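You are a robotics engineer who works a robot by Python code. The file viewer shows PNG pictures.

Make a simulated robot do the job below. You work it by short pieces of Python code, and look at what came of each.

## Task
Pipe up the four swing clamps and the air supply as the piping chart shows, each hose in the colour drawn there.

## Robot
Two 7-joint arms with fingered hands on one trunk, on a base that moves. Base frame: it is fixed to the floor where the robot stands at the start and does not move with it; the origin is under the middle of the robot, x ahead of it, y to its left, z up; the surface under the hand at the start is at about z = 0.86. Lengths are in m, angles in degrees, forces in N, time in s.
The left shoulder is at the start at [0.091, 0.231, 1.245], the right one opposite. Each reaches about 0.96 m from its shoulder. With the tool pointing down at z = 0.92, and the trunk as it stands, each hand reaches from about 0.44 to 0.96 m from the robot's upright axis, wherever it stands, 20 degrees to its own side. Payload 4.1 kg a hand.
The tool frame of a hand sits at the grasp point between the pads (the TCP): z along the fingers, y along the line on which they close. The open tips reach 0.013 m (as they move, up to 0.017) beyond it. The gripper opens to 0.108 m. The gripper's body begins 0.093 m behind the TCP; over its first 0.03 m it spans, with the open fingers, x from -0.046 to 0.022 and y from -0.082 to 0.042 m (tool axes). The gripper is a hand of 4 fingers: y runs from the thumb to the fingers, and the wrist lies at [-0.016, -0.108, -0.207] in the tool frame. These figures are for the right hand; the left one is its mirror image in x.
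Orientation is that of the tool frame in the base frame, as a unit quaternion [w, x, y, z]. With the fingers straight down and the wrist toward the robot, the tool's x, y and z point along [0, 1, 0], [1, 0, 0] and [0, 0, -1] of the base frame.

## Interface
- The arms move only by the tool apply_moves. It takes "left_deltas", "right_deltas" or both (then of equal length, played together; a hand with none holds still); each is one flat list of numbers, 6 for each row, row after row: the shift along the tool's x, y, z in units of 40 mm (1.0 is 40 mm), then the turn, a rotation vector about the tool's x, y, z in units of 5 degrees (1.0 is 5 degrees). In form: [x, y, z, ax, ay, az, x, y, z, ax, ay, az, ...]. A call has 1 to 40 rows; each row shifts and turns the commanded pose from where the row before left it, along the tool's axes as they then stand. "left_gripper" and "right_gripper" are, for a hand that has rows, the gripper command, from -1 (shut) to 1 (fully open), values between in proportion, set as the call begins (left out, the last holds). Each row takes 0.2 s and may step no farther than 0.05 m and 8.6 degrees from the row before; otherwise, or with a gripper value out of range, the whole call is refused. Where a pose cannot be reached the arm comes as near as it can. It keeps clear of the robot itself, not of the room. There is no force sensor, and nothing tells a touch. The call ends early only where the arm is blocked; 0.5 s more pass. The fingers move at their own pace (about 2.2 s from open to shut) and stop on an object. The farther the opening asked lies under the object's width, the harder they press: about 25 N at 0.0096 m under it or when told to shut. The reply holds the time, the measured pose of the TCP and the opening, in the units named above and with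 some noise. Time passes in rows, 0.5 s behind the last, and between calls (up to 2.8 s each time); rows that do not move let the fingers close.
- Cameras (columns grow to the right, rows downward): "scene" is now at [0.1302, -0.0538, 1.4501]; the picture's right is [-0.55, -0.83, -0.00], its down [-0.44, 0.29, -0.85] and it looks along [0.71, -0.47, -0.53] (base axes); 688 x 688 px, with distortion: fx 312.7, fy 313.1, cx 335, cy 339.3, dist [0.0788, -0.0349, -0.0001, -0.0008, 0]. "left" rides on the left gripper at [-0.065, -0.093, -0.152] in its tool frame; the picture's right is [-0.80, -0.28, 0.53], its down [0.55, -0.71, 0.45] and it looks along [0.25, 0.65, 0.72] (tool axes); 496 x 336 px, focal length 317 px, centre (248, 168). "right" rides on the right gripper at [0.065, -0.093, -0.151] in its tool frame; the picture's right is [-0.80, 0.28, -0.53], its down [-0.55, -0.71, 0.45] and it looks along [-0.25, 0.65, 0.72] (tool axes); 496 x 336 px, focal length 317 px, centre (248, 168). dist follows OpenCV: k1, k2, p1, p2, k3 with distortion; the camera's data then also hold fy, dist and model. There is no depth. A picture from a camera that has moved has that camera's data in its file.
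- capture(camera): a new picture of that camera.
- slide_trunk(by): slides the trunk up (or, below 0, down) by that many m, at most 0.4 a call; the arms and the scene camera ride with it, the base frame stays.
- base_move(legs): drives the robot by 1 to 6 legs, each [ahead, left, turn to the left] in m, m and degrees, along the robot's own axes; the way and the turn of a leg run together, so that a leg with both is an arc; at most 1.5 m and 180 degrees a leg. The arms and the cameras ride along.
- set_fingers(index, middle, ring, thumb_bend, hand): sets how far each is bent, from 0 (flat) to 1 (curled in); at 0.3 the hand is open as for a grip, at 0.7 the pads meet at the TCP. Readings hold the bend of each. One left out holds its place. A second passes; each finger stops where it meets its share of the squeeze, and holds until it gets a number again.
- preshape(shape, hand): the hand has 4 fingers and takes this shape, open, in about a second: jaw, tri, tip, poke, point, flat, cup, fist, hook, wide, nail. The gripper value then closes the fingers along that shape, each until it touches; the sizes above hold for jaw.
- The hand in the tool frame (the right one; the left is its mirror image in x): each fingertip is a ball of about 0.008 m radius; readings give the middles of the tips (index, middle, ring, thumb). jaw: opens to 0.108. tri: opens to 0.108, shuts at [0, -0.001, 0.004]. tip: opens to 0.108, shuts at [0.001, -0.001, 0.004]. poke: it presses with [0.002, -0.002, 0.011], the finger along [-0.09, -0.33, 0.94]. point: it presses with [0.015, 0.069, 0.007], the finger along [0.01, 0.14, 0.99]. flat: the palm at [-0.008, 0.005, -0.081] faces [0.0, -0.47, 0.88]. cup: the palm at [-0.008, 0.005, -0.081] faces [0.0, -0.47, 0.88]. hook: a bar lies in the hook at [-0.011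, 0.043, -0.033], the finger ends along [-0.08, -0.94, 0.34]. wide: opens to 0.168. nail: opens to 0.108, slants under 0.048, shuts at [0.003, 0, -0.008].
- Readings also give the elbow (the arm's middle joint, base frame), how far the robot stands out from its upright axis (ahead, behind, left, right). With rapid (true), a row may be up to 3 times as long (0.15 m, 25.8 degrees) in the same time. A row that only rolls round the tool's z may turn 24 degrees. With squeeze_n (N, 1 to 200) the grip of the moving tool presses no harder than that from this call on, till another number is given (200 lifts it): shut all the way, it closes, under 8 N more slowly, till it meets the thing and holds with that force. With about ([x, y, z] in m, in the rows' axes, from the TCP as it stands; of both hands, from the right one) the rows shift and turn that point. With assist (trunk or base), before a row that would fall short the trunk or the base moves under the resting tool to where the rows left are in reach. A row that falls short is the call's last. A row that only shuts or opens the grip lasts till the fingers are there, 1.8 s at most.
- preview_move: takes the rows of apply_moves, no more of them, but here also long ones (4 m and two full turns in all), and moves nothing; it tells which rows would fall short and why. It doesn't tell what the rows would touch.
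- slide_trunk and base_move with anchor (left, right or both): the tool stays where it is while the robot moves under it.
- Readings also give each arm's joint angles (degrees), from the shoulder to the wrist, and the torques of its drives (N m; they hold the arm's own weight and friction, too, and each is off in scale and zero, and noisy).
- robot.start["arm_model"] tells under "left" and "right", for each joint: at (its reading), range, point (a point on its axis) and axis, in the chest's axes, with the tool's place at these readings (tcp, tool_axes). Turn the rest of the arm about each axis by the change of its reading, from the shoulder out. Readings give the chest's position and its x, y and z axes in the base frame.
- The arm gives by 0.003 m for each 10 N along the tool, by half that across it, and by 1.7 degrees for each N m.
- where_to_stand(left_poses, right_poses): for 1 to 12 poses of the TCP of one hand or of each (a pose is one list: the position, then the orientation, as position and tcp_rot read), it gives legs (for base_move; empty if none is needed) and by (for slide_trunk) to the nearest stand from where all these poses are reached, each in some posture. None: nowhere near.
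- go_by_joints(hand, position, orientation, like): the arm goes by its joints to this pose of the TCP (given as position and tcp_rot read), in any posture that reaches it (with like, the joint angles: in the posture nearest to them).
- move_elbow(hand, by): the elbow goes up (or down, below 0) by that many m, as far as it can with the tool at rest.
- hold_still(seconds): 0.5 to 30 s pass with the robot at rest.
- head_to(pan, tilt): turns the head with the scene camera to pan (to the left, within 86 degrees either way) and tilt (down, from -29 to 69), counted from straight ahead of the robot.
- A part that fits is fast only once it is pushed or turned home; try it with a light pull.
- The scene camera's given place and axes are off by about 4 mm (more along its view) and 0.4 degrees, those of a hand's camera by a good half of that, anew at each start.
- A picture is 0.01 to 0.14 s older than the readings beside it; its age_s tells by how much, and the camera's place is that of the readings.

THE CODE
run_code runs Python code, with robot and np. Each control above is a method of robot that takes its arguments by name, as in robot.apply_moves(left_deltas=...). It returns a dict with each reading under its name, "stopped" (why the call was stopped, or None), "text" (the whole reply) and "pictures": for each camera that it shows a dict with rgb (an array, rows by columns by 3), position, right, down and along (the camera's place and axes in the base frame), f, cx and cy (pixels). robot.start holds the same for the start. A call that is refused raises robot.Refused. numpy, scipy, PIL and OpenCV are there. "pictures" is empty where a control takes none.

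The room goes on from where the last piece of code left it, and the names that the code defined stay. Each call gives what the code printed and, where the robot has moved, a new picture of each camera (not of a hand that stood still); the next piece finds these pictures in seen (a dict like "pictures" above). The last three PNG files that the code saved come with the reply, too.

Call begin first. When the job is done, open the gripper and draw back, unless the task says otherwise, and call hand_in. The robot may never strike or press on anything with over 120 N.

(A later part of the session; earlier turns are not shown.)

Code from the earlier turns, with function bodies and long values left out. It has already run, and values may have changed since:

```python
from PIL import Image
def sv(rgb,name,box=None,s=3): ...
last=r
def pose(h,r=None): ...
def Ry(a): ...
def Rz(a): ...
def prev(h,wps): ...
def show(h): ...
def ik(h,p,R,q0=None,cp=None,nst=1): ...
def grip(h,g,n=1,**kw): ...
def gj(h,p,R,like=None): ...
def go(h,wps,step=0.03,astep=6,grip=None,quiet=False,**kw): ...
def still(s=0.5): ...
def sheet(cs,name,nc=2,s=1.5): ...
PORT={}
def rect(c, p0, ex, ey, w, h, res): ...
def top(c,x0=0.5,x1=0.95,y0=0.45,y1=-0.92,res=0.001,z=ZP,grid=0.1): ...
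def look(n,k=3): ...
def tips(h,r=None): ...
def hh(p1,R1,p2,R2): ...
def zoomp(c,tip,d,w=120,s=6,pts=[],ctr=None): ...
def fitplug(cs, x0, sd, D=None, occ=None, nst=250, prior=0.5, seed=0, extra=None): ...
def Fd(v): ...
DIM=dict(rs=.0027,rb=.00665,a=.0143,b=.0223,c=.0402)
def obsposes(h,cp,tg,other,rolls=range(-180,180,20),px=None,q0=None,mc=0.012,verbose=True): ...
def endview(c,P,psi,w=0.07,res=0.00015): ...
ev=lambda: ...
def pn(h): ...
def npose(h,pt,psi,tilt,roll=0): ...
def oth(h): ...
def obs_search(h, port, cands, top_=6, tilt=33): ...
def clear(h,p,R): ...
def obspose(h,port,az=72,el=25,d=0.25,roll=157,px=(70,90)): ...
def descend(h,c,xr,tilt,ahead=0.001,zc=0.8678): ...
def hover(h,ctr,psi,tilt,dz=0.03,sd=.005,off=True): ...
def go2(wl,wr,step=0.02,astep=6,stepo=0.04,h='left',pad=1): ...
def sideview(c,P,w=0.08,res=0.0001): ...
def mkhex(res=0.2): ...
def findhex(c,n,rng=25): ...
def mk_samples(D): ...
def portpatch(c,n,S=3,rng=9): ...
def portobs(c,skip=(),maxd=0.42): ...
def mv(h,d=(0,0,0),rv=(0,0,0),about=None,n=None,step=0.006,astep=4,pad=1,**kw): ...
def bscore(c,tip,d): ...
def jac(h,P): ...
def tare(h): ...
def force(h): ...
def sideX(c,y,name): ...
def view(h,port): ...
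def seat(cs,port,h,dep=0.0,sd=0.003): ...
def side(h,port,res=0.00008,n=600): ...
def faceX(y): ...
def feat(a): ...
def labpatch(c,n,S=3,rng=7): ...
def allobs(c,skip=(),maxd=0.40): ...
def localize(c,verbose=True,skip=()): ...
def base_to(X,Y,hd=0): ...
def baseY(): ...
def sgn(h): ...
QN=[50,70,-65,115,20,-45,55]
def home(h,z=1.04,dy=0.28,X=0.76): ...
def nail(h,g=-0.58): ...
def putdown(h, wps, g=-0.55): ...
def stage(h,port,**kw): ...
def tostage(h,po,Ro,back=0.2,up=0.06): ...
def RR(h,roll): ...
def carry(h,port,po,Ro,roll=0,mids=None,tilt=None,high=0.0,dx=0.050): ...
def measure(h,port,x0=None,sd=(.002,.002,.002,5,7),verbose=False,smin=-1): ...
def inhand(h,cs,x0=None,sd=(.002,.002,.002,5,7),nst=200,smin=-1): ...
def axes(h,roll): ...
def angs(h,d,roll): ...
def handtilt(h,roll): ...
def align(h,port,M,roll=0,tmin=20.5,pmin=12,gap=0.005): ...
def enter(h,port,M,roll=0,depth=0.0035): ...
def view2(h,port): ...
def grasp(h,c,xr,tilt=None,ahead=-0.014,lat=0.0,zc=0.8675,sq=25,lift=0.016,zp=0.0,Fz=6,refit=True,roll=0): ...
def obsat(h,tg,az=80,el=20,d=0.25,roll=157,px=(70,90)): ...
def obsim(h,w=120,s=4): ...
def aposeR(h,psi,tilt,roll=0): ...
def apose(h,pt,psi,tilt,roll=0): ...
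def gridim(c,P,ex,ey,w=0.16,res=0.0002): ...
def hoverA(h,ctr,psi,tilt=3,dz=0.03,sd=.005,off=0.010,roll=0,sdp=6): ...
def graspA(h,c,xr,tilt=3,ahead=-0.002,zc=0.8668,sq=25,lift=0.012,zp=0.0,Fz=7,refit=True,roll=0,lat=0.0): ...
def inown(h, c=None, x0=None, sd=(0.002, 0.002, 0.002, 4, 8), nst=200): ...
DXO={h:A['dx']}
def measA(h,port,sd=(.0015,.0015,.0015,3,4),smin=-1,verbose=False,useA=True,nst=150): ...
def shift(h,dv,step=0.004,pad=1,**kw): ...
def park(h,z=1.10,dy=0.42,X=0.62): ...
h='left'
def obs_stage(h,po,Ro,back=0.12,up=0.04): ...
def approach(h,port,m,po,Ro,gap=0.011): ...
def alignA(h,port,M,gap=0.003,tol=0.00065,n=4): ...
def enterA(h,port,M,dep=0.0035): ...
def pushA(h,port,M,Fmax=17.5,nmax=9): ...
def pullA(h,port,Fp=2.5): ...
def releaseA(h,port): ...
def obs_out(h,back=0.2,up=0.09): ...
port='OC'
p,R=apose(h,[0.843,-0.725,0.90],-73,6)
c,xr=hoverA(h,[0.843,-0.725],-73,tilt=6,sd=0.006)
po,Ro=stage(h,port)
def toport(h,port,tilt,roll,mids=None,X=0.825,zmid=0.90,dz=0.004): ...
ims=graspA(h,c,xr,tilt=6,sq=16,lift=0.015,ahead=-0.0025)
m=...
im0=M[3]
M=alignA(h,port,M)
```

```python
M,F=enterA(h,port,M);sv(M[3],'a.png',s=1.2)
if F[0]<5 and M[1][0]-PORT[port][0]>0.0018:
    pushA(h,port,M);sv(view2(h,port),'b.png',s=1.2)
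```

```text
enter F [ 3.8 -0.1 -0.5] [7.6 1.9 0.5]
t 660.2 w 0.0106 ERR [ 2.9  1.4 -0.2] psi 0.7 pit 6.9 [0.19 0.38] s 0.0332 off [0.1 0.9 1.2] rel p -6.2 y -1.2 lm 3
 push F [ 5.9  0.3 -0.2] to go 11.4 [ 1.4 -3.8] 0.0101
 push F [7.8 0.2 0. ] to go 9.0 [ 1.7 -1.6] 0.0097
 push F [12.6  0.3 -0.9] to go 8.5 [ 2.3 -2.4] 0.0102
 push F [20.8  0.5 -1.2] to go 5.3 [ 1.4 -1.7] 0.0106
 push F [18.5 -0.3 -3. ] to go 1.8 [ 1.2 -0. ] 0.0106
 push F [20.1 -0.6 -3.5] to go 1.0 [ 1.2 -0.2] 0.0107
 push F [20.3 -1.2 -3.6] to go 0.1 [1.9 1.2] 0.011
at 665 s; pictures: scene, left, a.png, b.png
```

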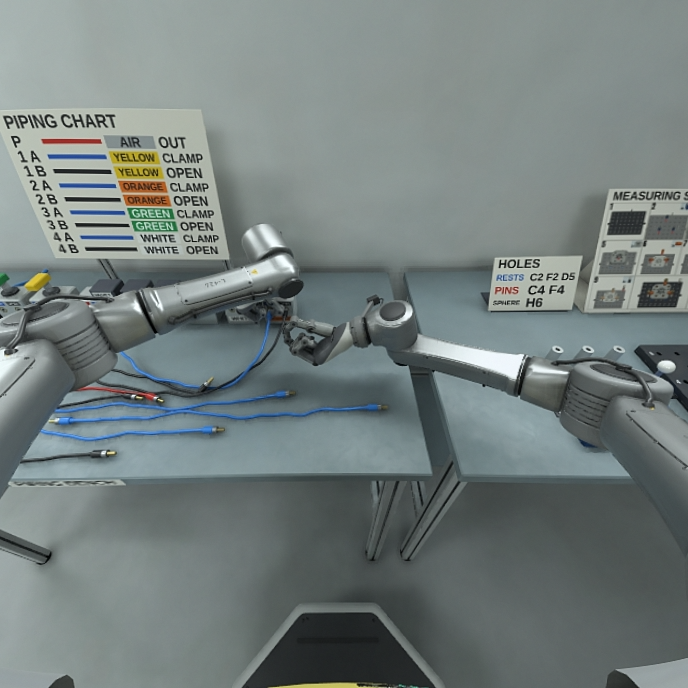

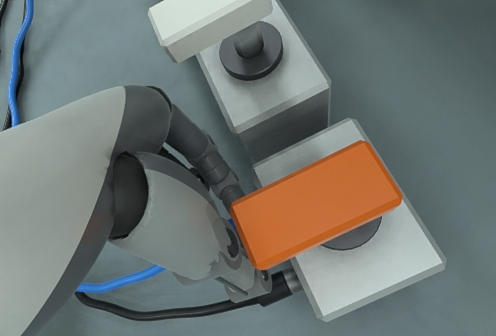

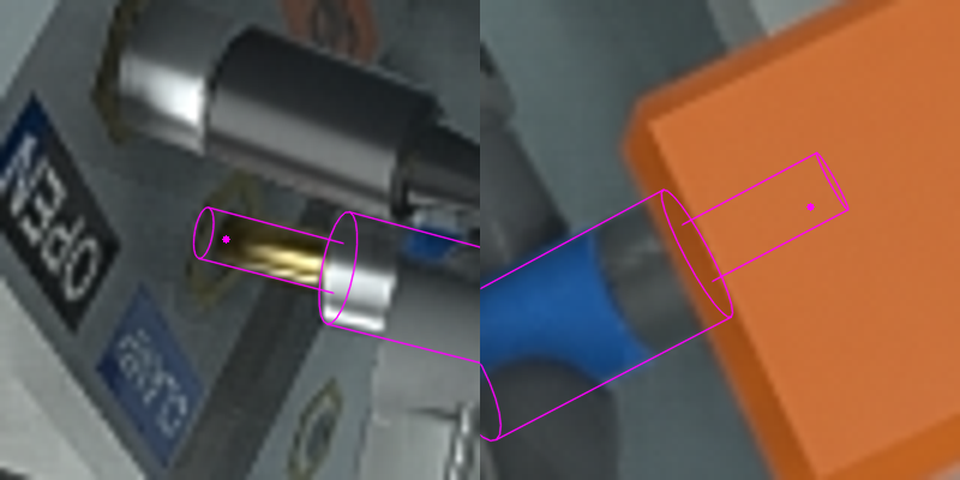

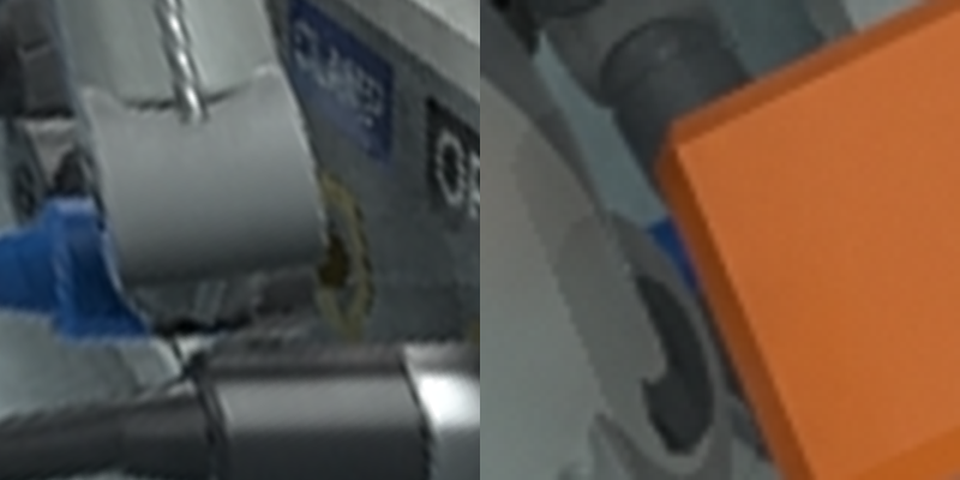

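```python
P=PORT[port]
def unload(h,Ft=2):
    for i in range(5):
        F=force(h)
        if F[0]<Ft: break
        shift(h,[-min(0.004,max(0.0012,F[0]*0.0003)),0,0],step=0.004,pad=0)
    print('unloaded',force(h),(sum(tips(h))/2-PORT[port])*1000)
unload(h)
grip(h,-0.66,1,squeeze_n=5)
shift(h,[-0.012,0,0.002],step=0.004,pad=0)
B=localize(look(oth(h),3));SM=mk_samples(DIM)
x,tip,d,q=fitplug([B],np.r_[P+[0.010-0.0315,0,-0.001],0,3],[.003,.0004,.001,1,3],occ=lambda Q,c:(SM[:,0]>0.022)|(Q[:,0]>P[0]-0.0005),nst=200)
print((tip-P)*1000,x[3:],q,(sum(tips(h))/2-P)*1000)
sheet([zoomp(B,tip,d,80,6,[P],ctr=tip-d*.018),rect(B,P+[-.02,0,.002],[1,0,0],[0,0,-1],480,480,0.000125)],'a.png',2,1.2)
```

```text
unloaded [-0.1  0.3 -4.4] [-19.5544   2.165    1.2644]
left w 0.0196 [-0.0047, 0.0139, -0.0084] [-0.0009, -0.0168, -0.0103] [0.72, 1.0, 1.0, 0.31]
right [('WO', 0.87, 0.1), ('LWO', 0.85, 0.4), ('LOO', 0.83, 0.5)] [-0.3 -0.7 -3.2 -1.5  0.6 -0.1]
[10.1715 -0.0495  1.3077] [-0.1235  3.6856] [np.float64(0.31)] [-32.0528   1.8689   1.3737]
at 670 s; pictures: scene, left, a.png
```

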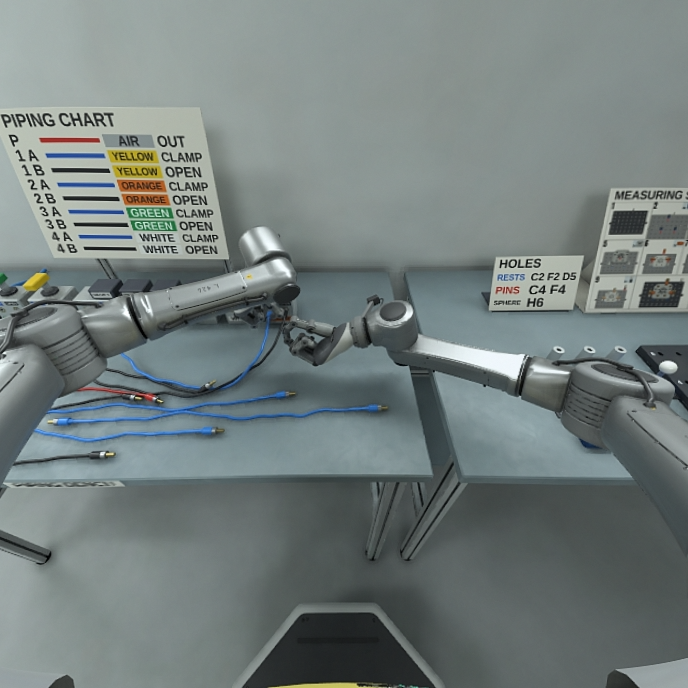

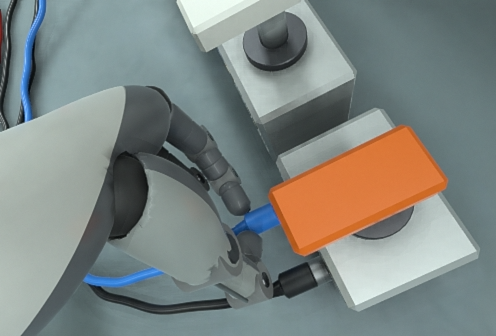

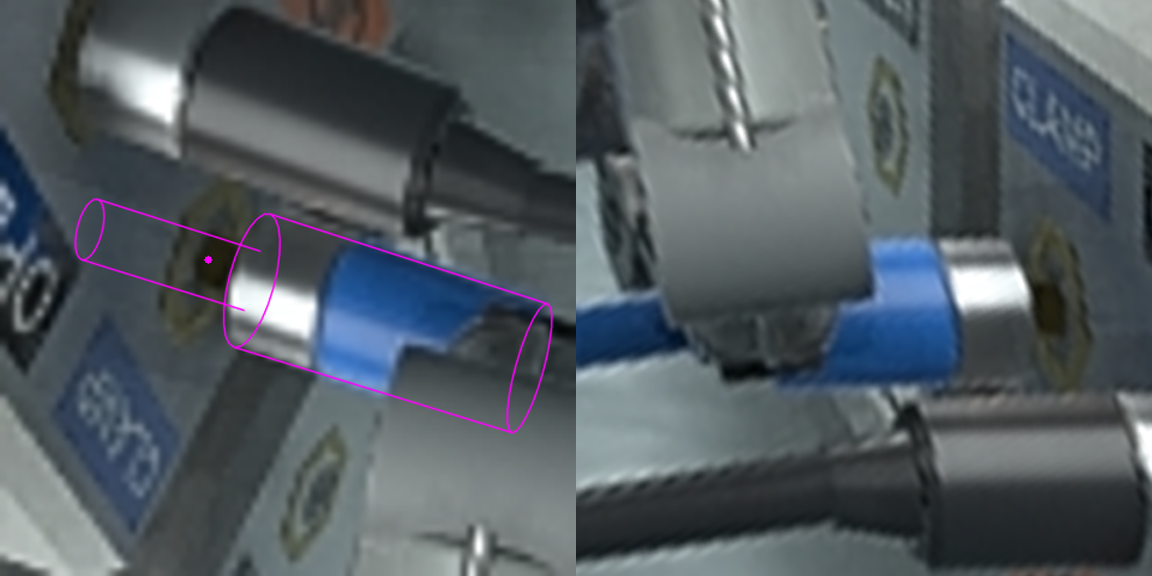

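```python
def shoulder(h,port,dep,Fmax=24):
    P=PORT[port];m=sum(tips(h))/2
    tg=P+[dep-0.046,0,-0.0005];shift(h,tg-m,step=0.004,pad=1);tare(h)
    grip(h,-1,3,squeeze_n=16);print('closed',force(h),(sum(tips(h))/2-P)*1000)
    for i in range(7):
        shift(h,[0.0025,0,0],step=0.004,pad=0);F=force(h);m=sum(tips(h))/2;print(' push F',F,((m-P)*1000).round(1),last[h+'_grip_width'])
        if F[0]>Fmax or m[0]>P[0]-0.027 or np.abs(F[1:]).max()>9: break
shoulder(h,port,0.0102)
sv(view2(h,port),'b.png',s=1.2)
```

```text
left w 0.0018 [-0.0029, 0.0072, -0.0075] [-0.0021, -0.0095, -0.0091] [0.73, 0.97, 0.99, 0.3]
closed [ 3.3 -0.4  0.4] [-37.3862   0.1207  -1.2347]
 push F [10.9 -1.2  1.1] [-36.9   1.   -0.4] 0.0008
 push F [10.4 -0.9  1. ] [-35.3   1.2  -1.7] 0.0008
 push F [12.6 -1.4  0. ] [-33.5  -0.3  -1.8] 0.0008
 push F [20.2 -2.5 -0.5] [-32.5   0.5  -1.8] 0.0008
 push F [25.2 -2.8  0.4] [-31.9   2.3  -1.3] 0.0013
at 677 s; pictures: scene, left, b.png
```

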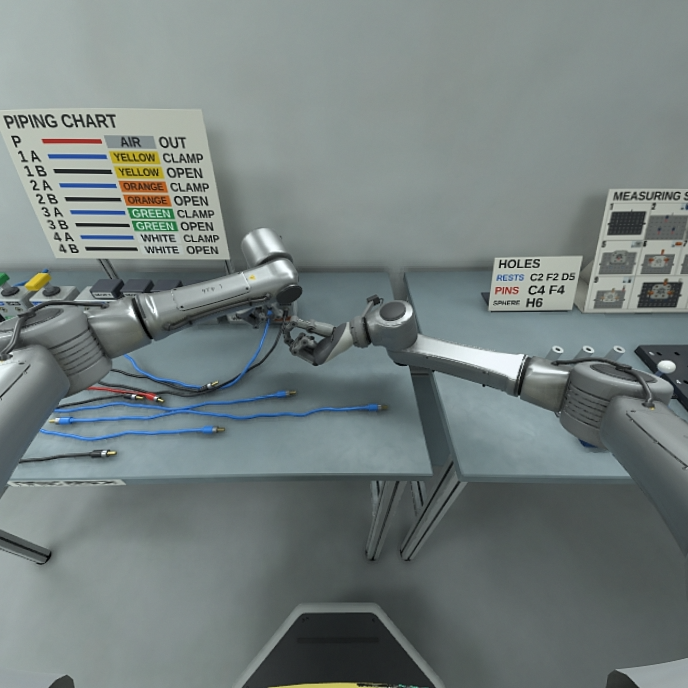

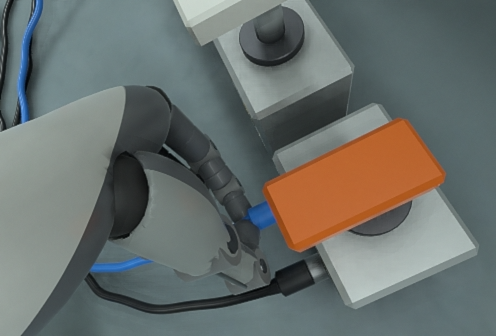

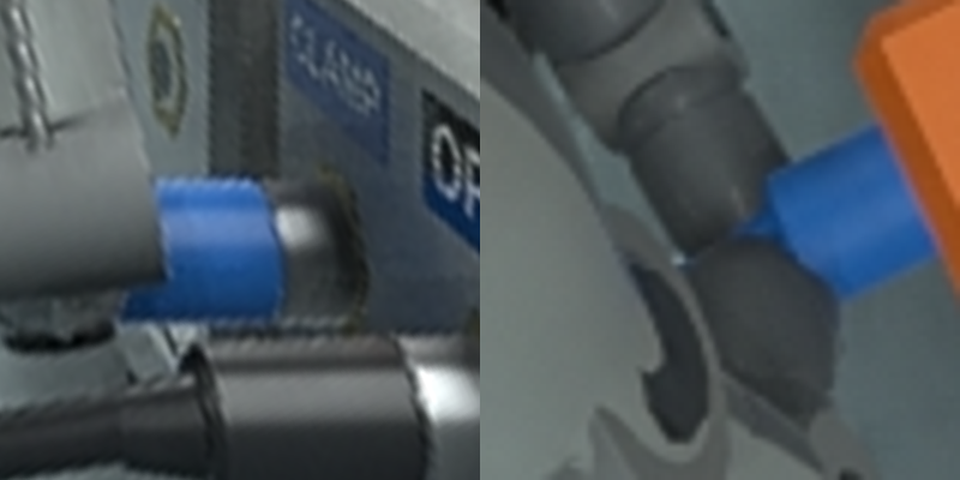

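```python
def repull(h,port):
    P=PORT[port];unload(h);grip(h,-0.66,1,squeeze_n=5)
    m=sum(tips(h))/2;shift(h,P+[-0.0215,0,0.0]-m,step=0.005,pad=1);tare(h)
    grip(h,-1,2,squeeze_n=16)
    return pullA(h,port)
print(repull(h,port));im=releaseA(h,port);sv(im,'a.png',s=1)
obs_out(h,back=0.18,up=0.11)
go(h,[(pose(h)[0]+[-0.03,0,0.06],None)],quiet=True)
home('left',z=1.06,dy=0.25,X=0.74)
c=look('scene');Image.fromarray(top(c)).save('b.png')
```

```text
unloaded [ 1.6 -2.1 -0.4] [-33.062    0.694   -1.0402]
left w 0.019 [-0.0019, 0.0184, -0.0068] [-0.0012, -0.0186, -0.0092] [0.71, 0.94, 0.95, 0.3]
left w 0.0096 [-0.0029, 0.0128, -0.0073] [-0.0009, -0.012, -0.0094] [0.72, 0.98, 1.0, 0.29]
 pull F [-4.  -0.1 -0. ] [-0.6 -1.3 -0.3]
True
left w 0.019 [-0.0022, 0.0174, -0.0073] [-0.0007, -0.0184, -0.0089] [0.71, 0.94, 0.97, 0.3]
gap -0.4 mm psi -0.2 pit 1.0 [0.41] [-16.8  -0.    0.1]
left p [ 0.7403 -0.4543  1.0588] x [0.412 0.904 0.111] y [ 0.873 -0.427  0.235] z [ 0.26  -0.    -0.966] w 0.0196 q [53.1, 82.1, -58.3, 136.5, 39.2, -53.2, 57.3] elb [ 0.392 -0.117  1.236]
at 694 s; pictures: scene, right, left, a.png, b.png
```

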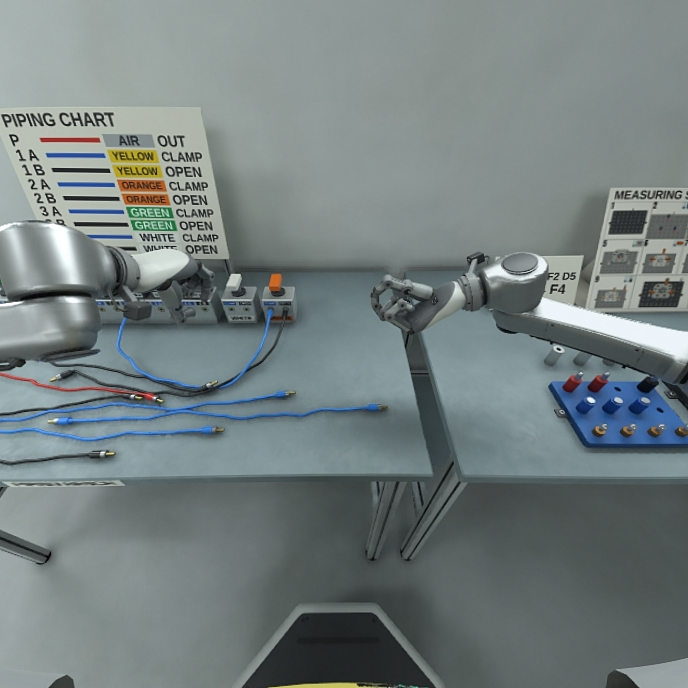

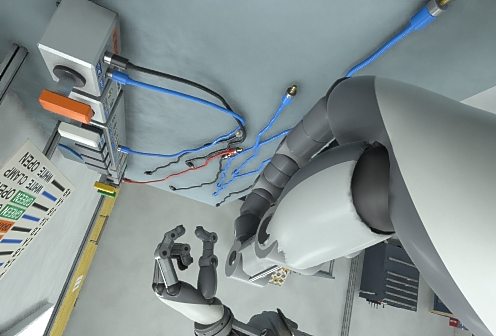

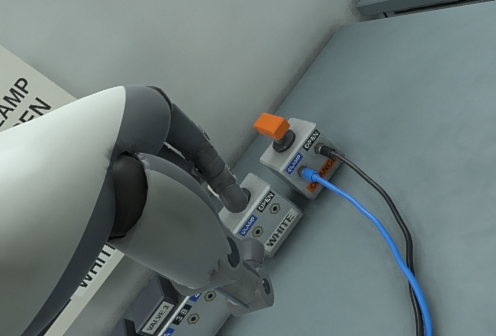

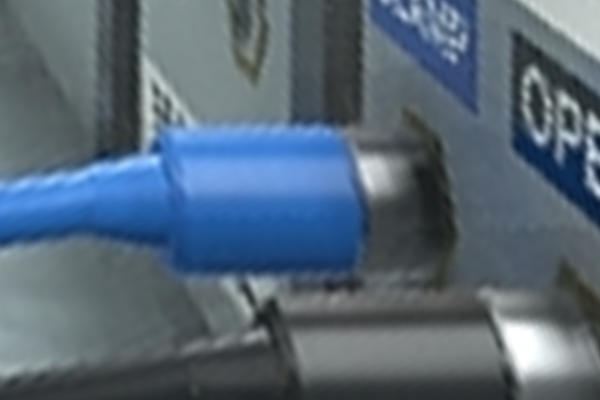

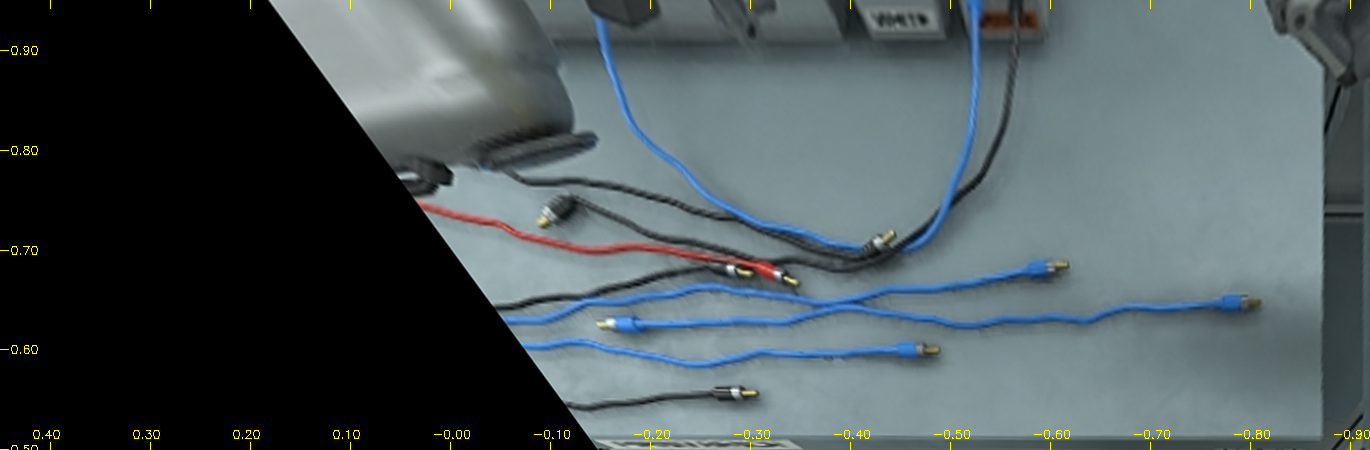

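```python
go('right',[(np.array([0.74,-0.80,1.09]),None)],step=0.04,quiet=True)
base_to(0.15,-0.09)
home('right',z=1.05,dy=0.22,X=0.76)
h='right';port='2B';nail(h,-0.6)
go('left',[(pose('left')[0]+[-0.04,0.1,0.03],None)],quiet=True)
c=look('scene');Image.fromarray(top(c)).save('b.png')
c,xr=hoverA(h,[0.745,-0.115],135,tilt=3,sd=0.006,sdp=10)
```

```text
base [ 0.1542 -0.094 ] 0.0
right p [ 0.7596 -0.3139  1.0511] x [-0.407  0.907 -0.109] y [0.876 0.421 0.235] z [ 0.259 -0.    -0.966] w 0.0 q [56.4, 77.3, -63.1, 135.2, 35.2, -56.0, 61.1] elb [ 0.43  -0.664  1.227]
right w 0.0223 [0.0023, 0.0182, -0.008] [0.0002, -0.0191, -0.0093] [0.71, 0.93, 0.95, 0.29]
right p [ 0.7402 -0.1233  0.8891] x [-0.704  0.709  0.048] y [ 0.709  0.705 -0.003] z [-0.036  0.032 -0.999] w 0.0224 q [60.3, 47.4, -76.2, 117.8, 43.8, -53.4, 48.4] elb [ 0.551 -0.532  1.123]
[  0.7455  -0.111    0.868  128.2306   0.    ] [np.float64(0.41)]
at 709 s; pictures: scene, right, left, b.png, a.png
```

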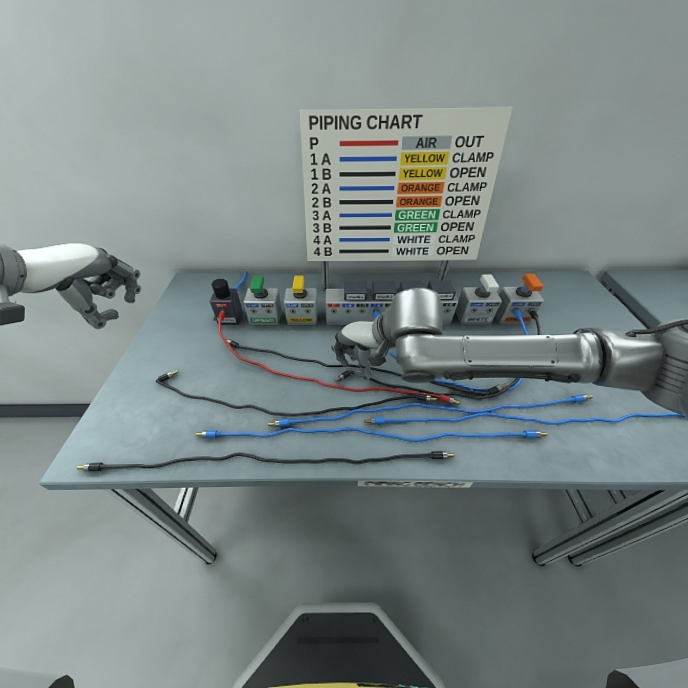

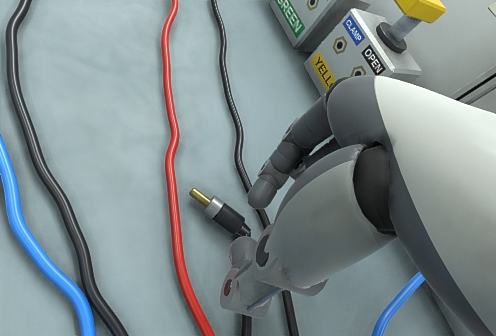

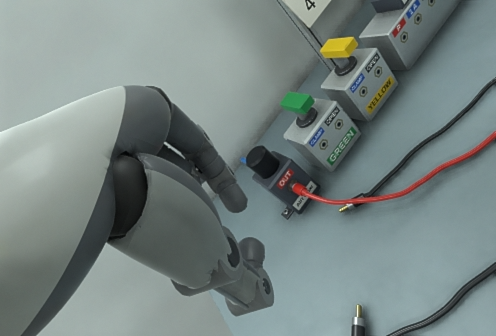

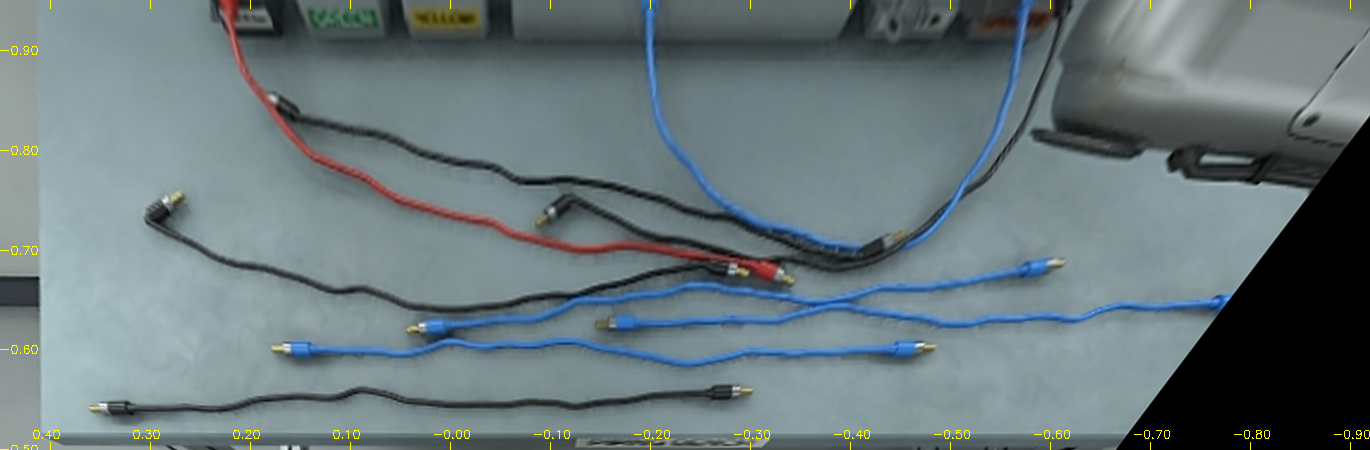

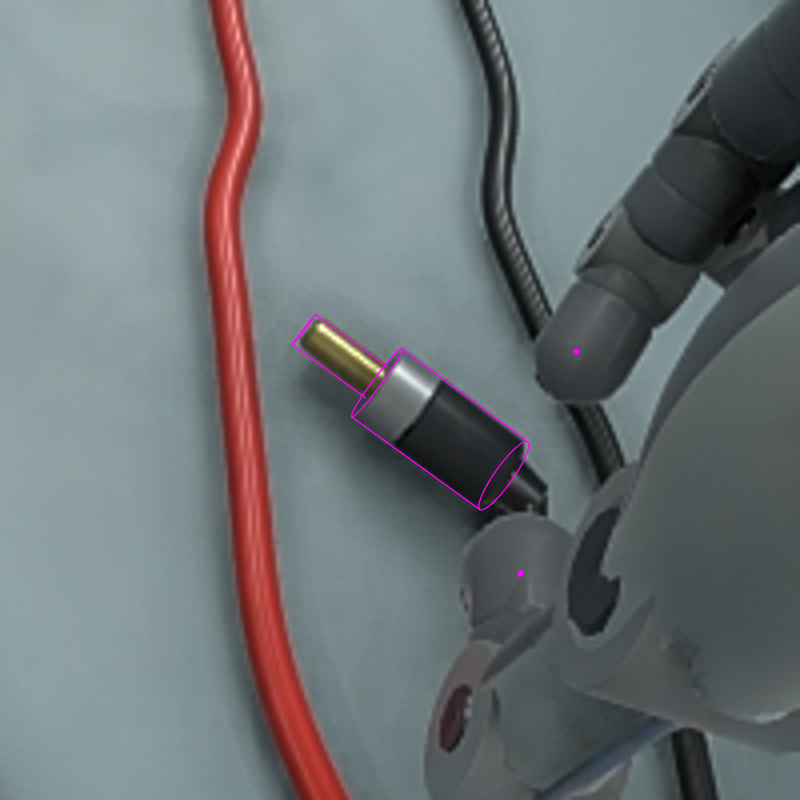

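```python
def tiltA(h): return np.degrees(np.arcsin(-sgn(h)*pose(h)[1][2,0]))
def approach(h,port,m,po,Ro,gap=0.011,tmin=0,tmax=16):
    x,tip,d=m[:3];P=PORT[port];p,R=pose(h);t=tiltA(h);dp=np.clip(x[4]-0.5,t-tmax,t-tmin)
    dR=Ry(dp)@Rz(-np.clip(x[3],-8,8)*0.8);tgt=P+[-gap,0,0.001]
    wr=[(tgt+dR@(p-tip),dR@R)];wo=[(po+[0,sgn(oth(h))*0.04,0.01],Ro),(po,Ro)]
    r=go2(wo,wr,h='right',step=0.015,pad=1) if h=='right' else go2(wr,wo,h='left',step=0.015,pad=1)
    if 'short' in r['text']: print(r['text'])
    M=measA(h,port,sd=(.0015,.0015,.002,3,4));return M
def alignA(h,port,M,gap=0.003,tol=0.00065,n=5,tmin=0,tmax=16):
    P=PORT[port]
    for i in range(n):
        x,tip,d=M[:3];e=P+[-gap,0,0]-tip;rv=np.zeros(3)
        if i and np.abs(e[1:]).max()<tol and abs(e[0])<0.002: break
        if i: e=e*[0.7,0.75,0.75]
        else:
            t=tiltA(h);dp=np.clip(x[4]-0.5,t-tmax,t-tmin);rv=np.array([0,dp*(abs(dp)>1.5),-np.clip(x[3],-6,6)*0.8*(abs(x[3])>1.5)])
            if np.abs(e[1:]).max()>0.003 or rv.any(): e[0]-=0.003
        mv(h,e,rv,about=tip,step=0.004,pad=1);M=measA(h,port,nst=30,sd=(.001,.001,.001,2,3))
    print('tilt %.1f'%tiltA(h));return M
def pushA(h,port,M,Fmax=17,nmax=9):
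    P=PORT[port];x,tip,d=M[:3];mid=sum(tips(h))/2;s=(tip-mid)@d
    lev=d*s*1.1;lev[0]=0     # sideways travel of the pinch that lines the plug up with the hole
    xs=P[0]+0.0143-s;log=[]
    if np.linalg.norm(lev)>0.0012: shift(h,lev*0.6+[0.001,0,0],step=0.004,pad=0,squeeze_n=12);lev*=0.4
    for i in range(nmax):
        p,R=pose(h);dv=np.array([0.003 if i<4 else 0.0022,0,0])+(lev if i<1 else 0)
        shift(h,dv,step=0.004,pad=0,squeeze_n=25);F=force(h);m=sum(tips(h))/2
        print(' push F',F,'to go %.1f'%((xs-m[0])*1000),((m-P)[1:]*1000).round(1),last[h+'_grip_width']);log.append(F[0])
        if last.get('stopped') or F[0]>Fmax+3 or (F[0]>Fmax-2 and m[0]>xs-0.0005) or m[0]>xs+0.0035: break
        if np.abs(F[1:]).max()>9: print('side force!');break
    return log
po,Ro=stage(h,port)
obs_stage(h,po,Ro,back=0.30,up=0.08)
print(hh(*pose('left'),*pose('right')))
print(prev(h,[apose(h,[0.745,-0.111,0.87],128,3),apose(h,[0.76,-0.16,0.925],70,4,8),apose(h,[0.80,-0.225,0.935],15,4,15),apose(h,[0.825,-0.228,0.915],0,4,20),apose(h,[0.90,-0.228,0.911],0,3,20)])['text'])
c=look(h)
ims=graspA(h,c,xr,tilt=3,sq=16,lift=0.015,ahead=-0.002,lat=-0.001)
sheet(ims,'a.png',4,1)
m=inown(h)
if last[h+'_grip_width']>0.008: m=toport(h,port,5,20,mids=[(0.76,-0.16,0.92,70),(0.80,-0.225,0.935,15)],dz=0.008)
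```

```text
obs [ 0.7711 -0.1781  0.9751] [0.025 0.052 0.136] (np.float64(0.0), array([ 46.,  32., -57.,  79., -54.,  42., -66.]), np.float64(55.0)) 0.079
left p [0.7625 0.1224 1.0551] x [-0.969 -0.08   0.233] y [-0.193 -0.339 -0.921] z [ 0.153 -0.937  0.313] w 0.0196 q [38.3, 66.5, -50.4, 85.1, -28.0, 63.8, -82.7] elb [0.416 0.468 1.121]
left w 0.0 [-0.0038, 0.0058, -0.0083] [-0.003, -0.0062, -0.0094] [0.74, 0.95, 0.97, 0.3]
0.209
every row is in reach
right fingertips at the last pose, as now bent (base frame): [[0.753, -0.549, 0.904], [0.742, -0.539, 0.951], [0.725, -0.532, 0.96], [0.763, -0.516, 0.917]]
refit [0.1 0.1 0. ] [np.float64(0.4)]
F [-1.4 -0.8 -2.9] [ 0.7475 -0.1135  0.8689]
F [-1.5 -1.2 -7.1] [ 0.7474 -0.1133  0.8694]
right w 0.0124 [0.0032, 0.0123, -0.0091] [0.0007, -0.0143, -0.0095] [0.72, 0.99, 1.0, 0.3]
[ 0.7486 -0.1139  0.8588] idx [ 0.7554 -0.1034  0.867 ] th [ 0.7381 -0.1205  0.8685] w 0.0108 [0.0045, 0.0119, -0.008] [0.0018, -0.0123, -0.0096] [16.8  6.5  6.5  1.6 -0.3 -0.1 -0.2]
[ 0.7473 -0.1141  0.8722] idx [ 0.7539 -0.1042  0.8804] th [ 0.7368 -0.1207  0.8819] w 0.0098 [0.0041, 0.0113, -0.008] [0.0018, -0.0123, -0.0096] [20.1  7.   8.9  2.5 -0.9  0.3 -0.2]
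t 721.0 w 0.0098 psi 130.6 pit -2.6 [0.42] s 0.0342 axis off(tool) [-0.1  0.   0.6] rel pitch -5.5 yaw -2.5
right p [ 0.8241 -0.225   0.9095] x [ 0.996 -0.032  0.085] y [-0.002 -0.941 -0.339] z [ 0.091  0.338 -0.937] w 0.0095 q [65.6, 38.4, -65.9, 98.6, 64.7, -105.3, 161.8] elb [ 0.586 -0.476  1.132]
right [('2B', 0.94, 0.2), ('3A', 0.89, 0.1), ('3B', 0.89, 0.1), ('L2A', 0.89, 0.2), ('L2B', 0.92, 0.3), ('L3A', 0.88, 0.2)] [-1.5 -2.3 -1.1 -0.9  1.3  0.9]
t 725.5 w 0.0095 psi 2.5 pit 2.0 [0.47] s 0.0345 axis off(tool) [-0.  -0.1  0.6] rel pitch -4.2 yaw -3.2
at 726 s; pictures: scene, right, left, a.png, b.png
```

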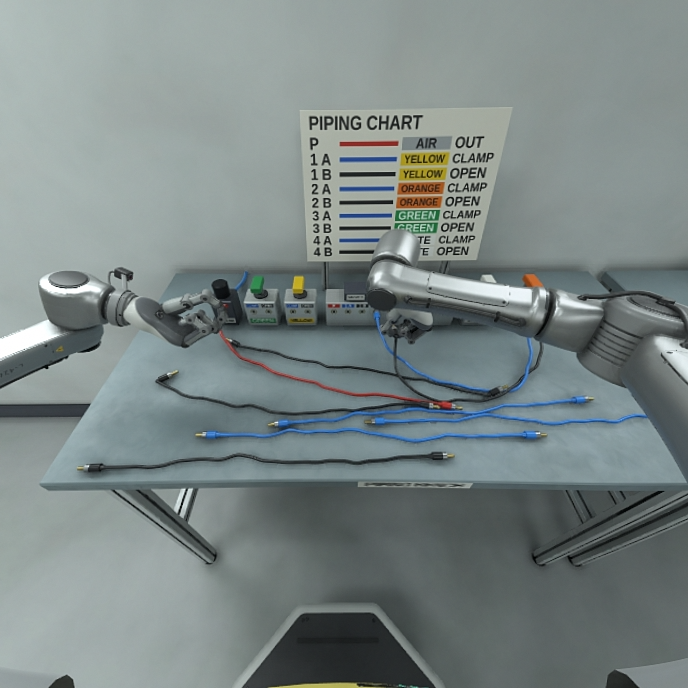

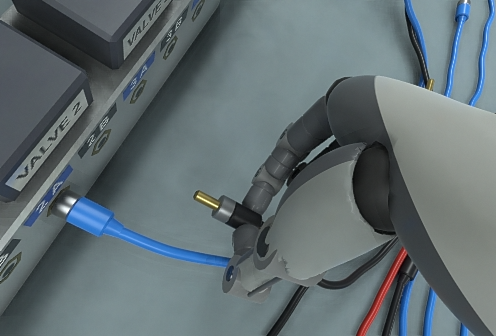

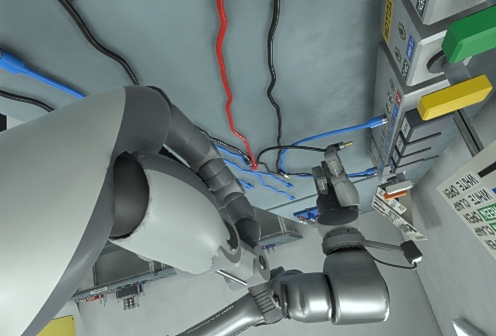

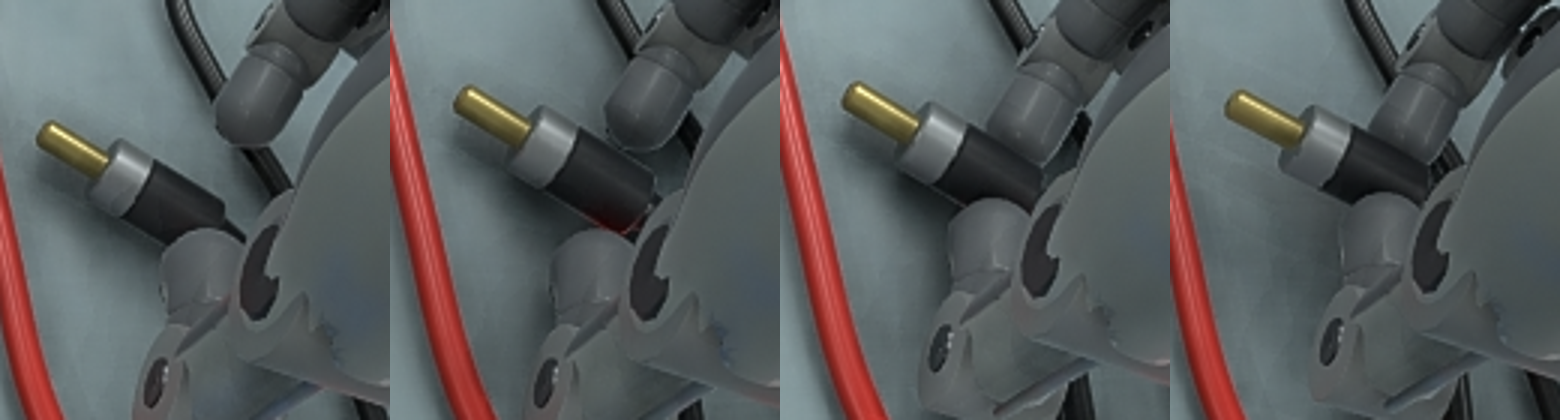

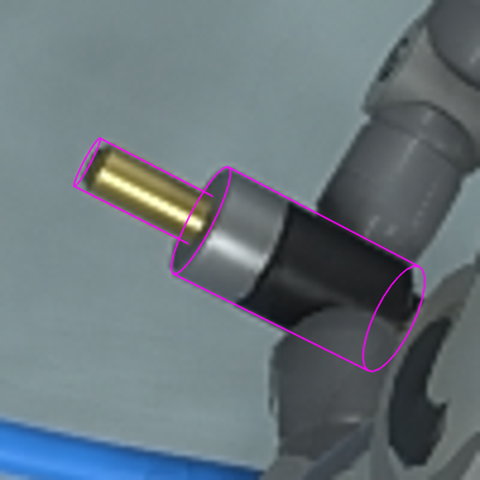

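```python
def insertA(h,port,m,po,Ro,tmin=0,tmax=16):
    obs_stage(h,po,Ro,back=0.12,up=0.04)
    M=approach(h,port,m,po,Ro,tmin=tmin,tmax=tmax)
    M=alignA(h,port,M,tmin=tmin,tmax=tmax);im0=M[3];e=M[1]-PORT[port]
    if np.abs(e[1:]).max()>0.0011 or last[h+'_grip_width']<0.006: sv(im0,'a.png',s=1.2);print('not aligned');return M
    M,F=enterA(h,port,M);sheet([im0,M[3]],'a.png',1,1.0)
    if F[0]<5.5 and M[1][0]-PORT[port][0]>0.0018:
        pushA(h,port,M);sv(view2(h,port),'b.png',s=1.2)
    else: print('not entered')
    return M
M=insertA(h,port,m,po,Ro,tmin=1)
```

```text
t 729.4 w 0.0095 ERR [-10.8  -0.6  -0.5] psi 0.1 pit 2.0 [0.4  0.42] s 0.0335 off [-0.1  1.4  3.5] rel p -2.4 y -3.2 lm 10
t 730.0 w 0.0095 ERR [-3.  -1.1 -0. ] psi 0.4 pit 2.1 [0.41 0.42] s 0.0340 off [-0.   0.8  2.7] rel p -2.1 y -3.5 lm 6
t 731.3 w 0.0095 ERR [-3.1  0.3 -0.4] psi -0.0 pit 1.4 [0.41 0.44] s 0.0344 off [-0.1  0.8  2.8] rel p -2.9 y -2.9 lm 7
tilt 3.0
enter F [0.9 1.1 0.5] [ 6.8 -0.5  0.2]
t 732.3 w 0.0094 ERR [ 4.  -0.7  0.2] psi -0.6 pit 1.4 [0.37 0.4 ] s 0.0341 off [-0.1  0.9  2.5] rel p -2.5 y -2.5 lm 4
 push F [ 3.3  1.2 -0. ] to go 8.5 [0.3 1.8] 0.0093
 push F [4.1 0.6 0.2] to go 4.9 [1.6 1.8] 0.0097
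 push F [7.2 1.3 0.1] to go 3.6 [0.9 2.9] 0.0097
 push F [12.1  1.2  0.8] to go 1.8 [0.  2.7] 0.0097
 push F [10.   1.3  2. ] to go -0.3 [0.5 2. ] 0.0097
 push F [12.6  1.6  0.8] to go -1.2 [-0.6  1.5] 0.0097
 push F [18.9  0.9 -2.4] to go -2.2 [-0.5  1.6] 0.0097
at 736 s; pictures: scene, right, left, a.png, b.png
```

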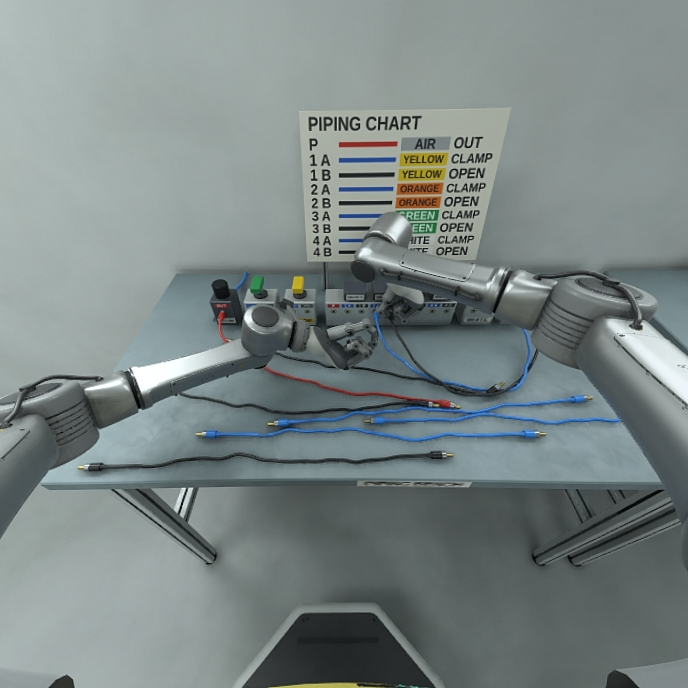

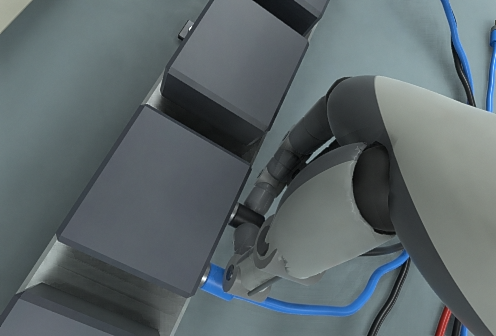

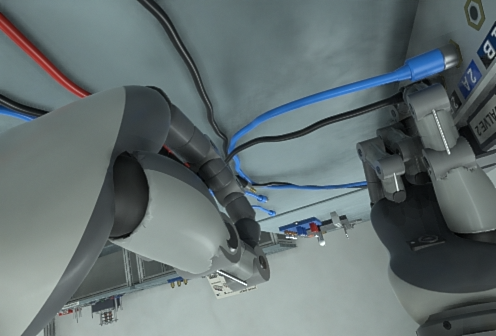

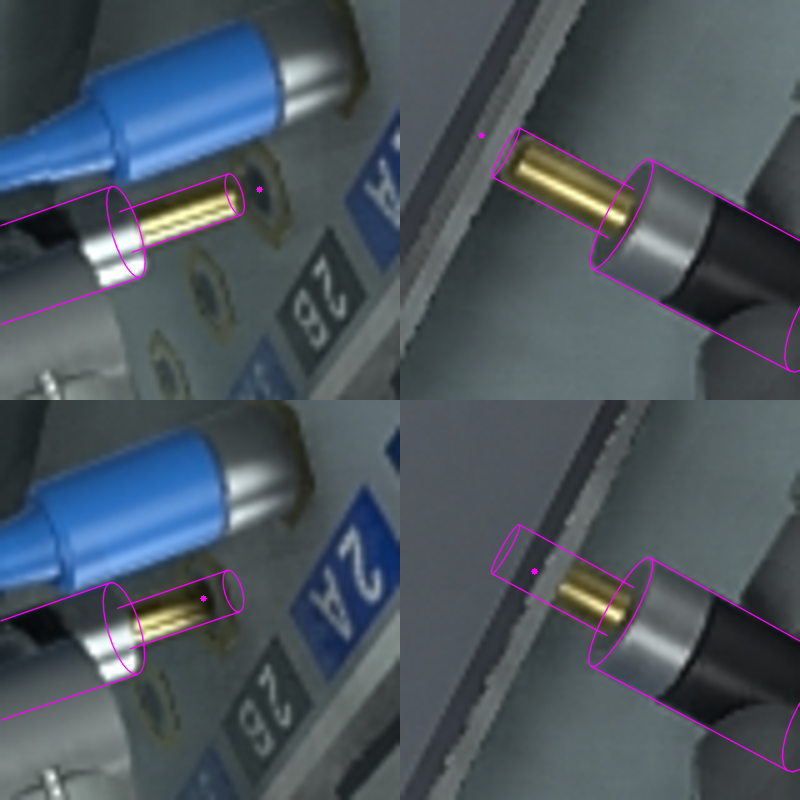

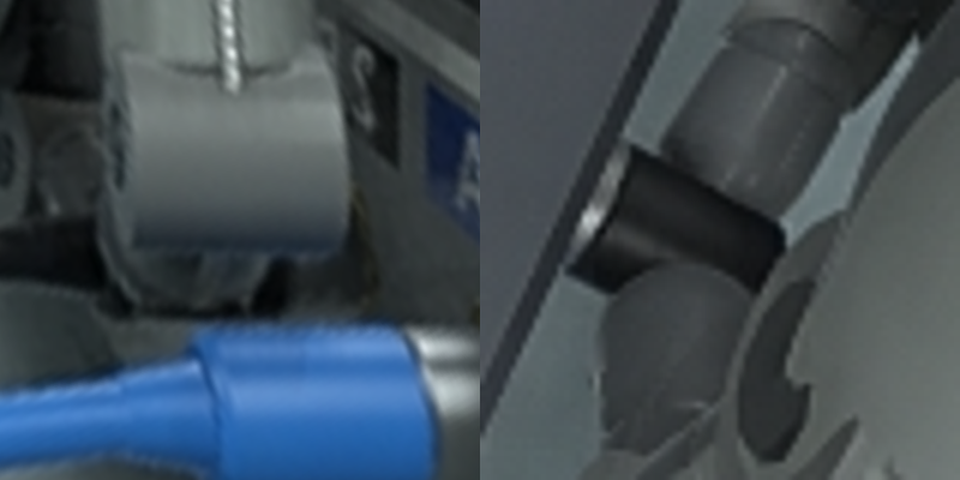

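```python
def finishA(h,port,pull=True):
    if pull: print('held',pullA(h,port))
    im=releaseA(h,port);sv(im,'a.png',s=1)
def clearview(h,dyo=0.30):
    o=oth(h);p=pose(o)[0];go(o,[(np.array([0.74,max(sgn(o)*p[1]+0.15,sgn(o)*baseY()+dyo)*sgn(o),1.09]),None)],step=0.04,quiet=True)
    go(h,[(pose(h)[0]+[-0.03,0,0.07],None)],quiet=True)
    home(h,z=1.08,dy=0.36,X=0.72)
    c=look('scene');Image.fromarray(top(c)).save('b.png');return c
finishA(h,port);c=clearview(h)
```

```text
pull F [ 9.1  2.  -0.4] [-0.5  0.  -0.3]
 pull F [-4.9  0.7 -0.9] [-1.2  1.9  0.7]
held True
right w 0.0204 [0.0013, 0.017, -0.0079] [0.0016, -0.0174, -0.0086] [0.71, 0.96, 0.97, 0.3]
gap -0.7 mm psi -0.4 pit 0.5 [0.42] [-16.5  -0.   -0.4]
right p [ 0.7193 -0.4496  1.0815] x [-0.41   0.906 -0.107] y [0.875 0.423 0.235] z [ 0.258  0.003 -0.966] w 0.0201 q [18.4, 92.4, -18.3, 135.2, 57.6, -45.9, 37.7] elb [ 0.296 -0.713  1.238]
at 750 s; pictures: scene, right, left, a.png, b.png
```

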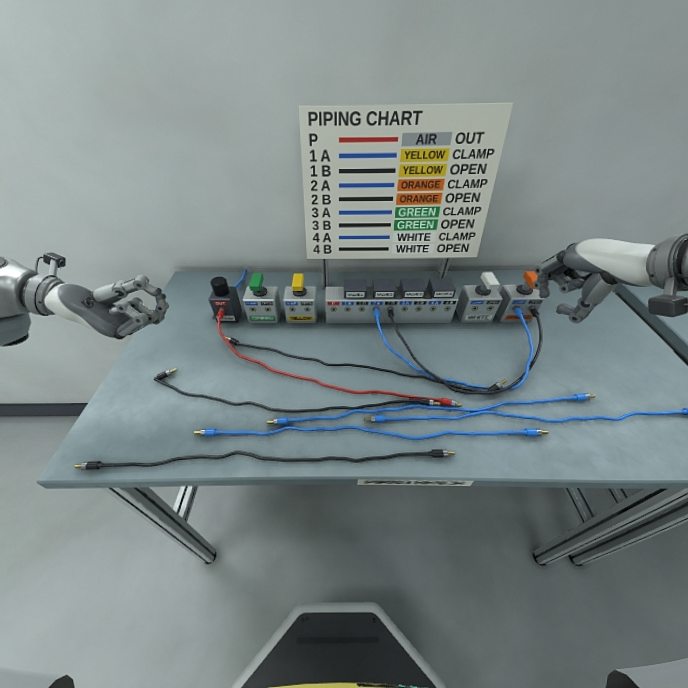

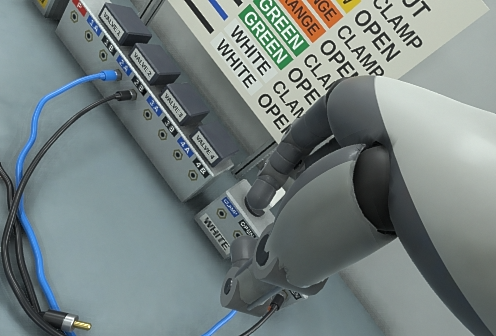

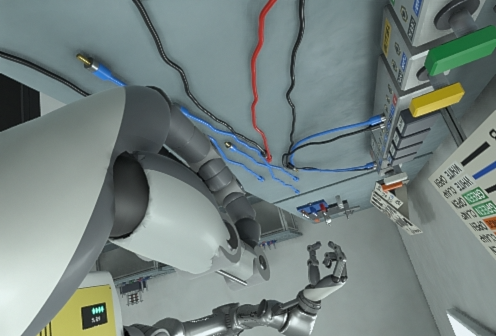

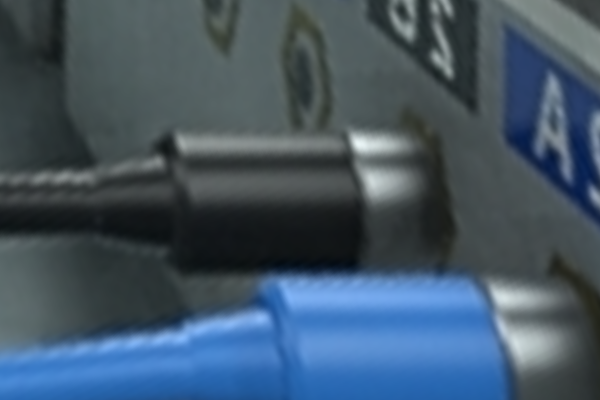

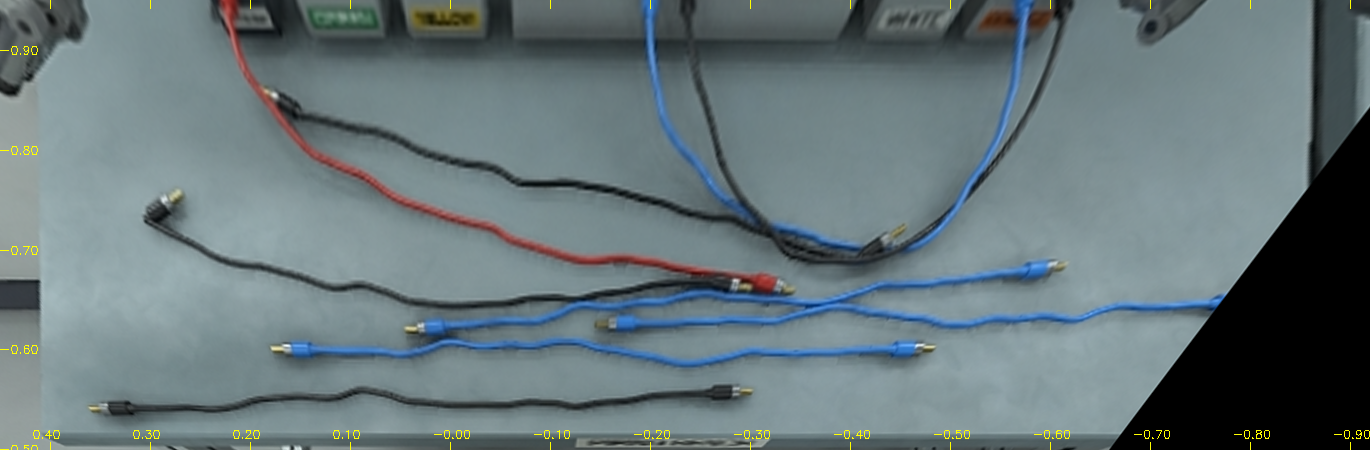

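```python
h='right'
p,R=apose(h,[0.68,-0.40,0.95],90,3);gj(h,p,R,like=ik(h,p,R,q0=QN)[1]);still()
C1=look(h,3)
p,R=apose(h,[0.66,-0.46,0.95],60,3);go(h,[(p,R)]);still()
C2=look(h,3)
sheet([top(C1,x0=0.6,x1=0.8,y0=-0.2,y1=-0.5,res=0.0003,grid=0.02),top(C2,x0=0.6,x1=0.8,y0=-0.2,y1=-0.5,res=0.0003,grid=0.02)],'a.png',1,1)
```

```text
right p [ 0.6802 -0.4025  0.9404] x [-0.005  0.998  0.055] y [1.    0.005 0.004] z [ 0.004  0.055 -0.998] w 0.0201 q [35.0, 83.4, -55.5, 139.0, 34.5, -62.6, 79.0] elb [ 0.354 -0.694  1.19 ]
right p [ 0.659  -0.4616  0.9442] x [0.5   0.865 0.047] y [ 0.866 -0.501 -0.   ] z [ 0.023  0.041 -0.999] w 0.0201 q [32.7, 85.3, -54.1, 142.2, 33.0, -81.8, 104.6] elb [ 0.344 -0.698  1.195]
at 755 s; pictures: scene, right, a.png
```

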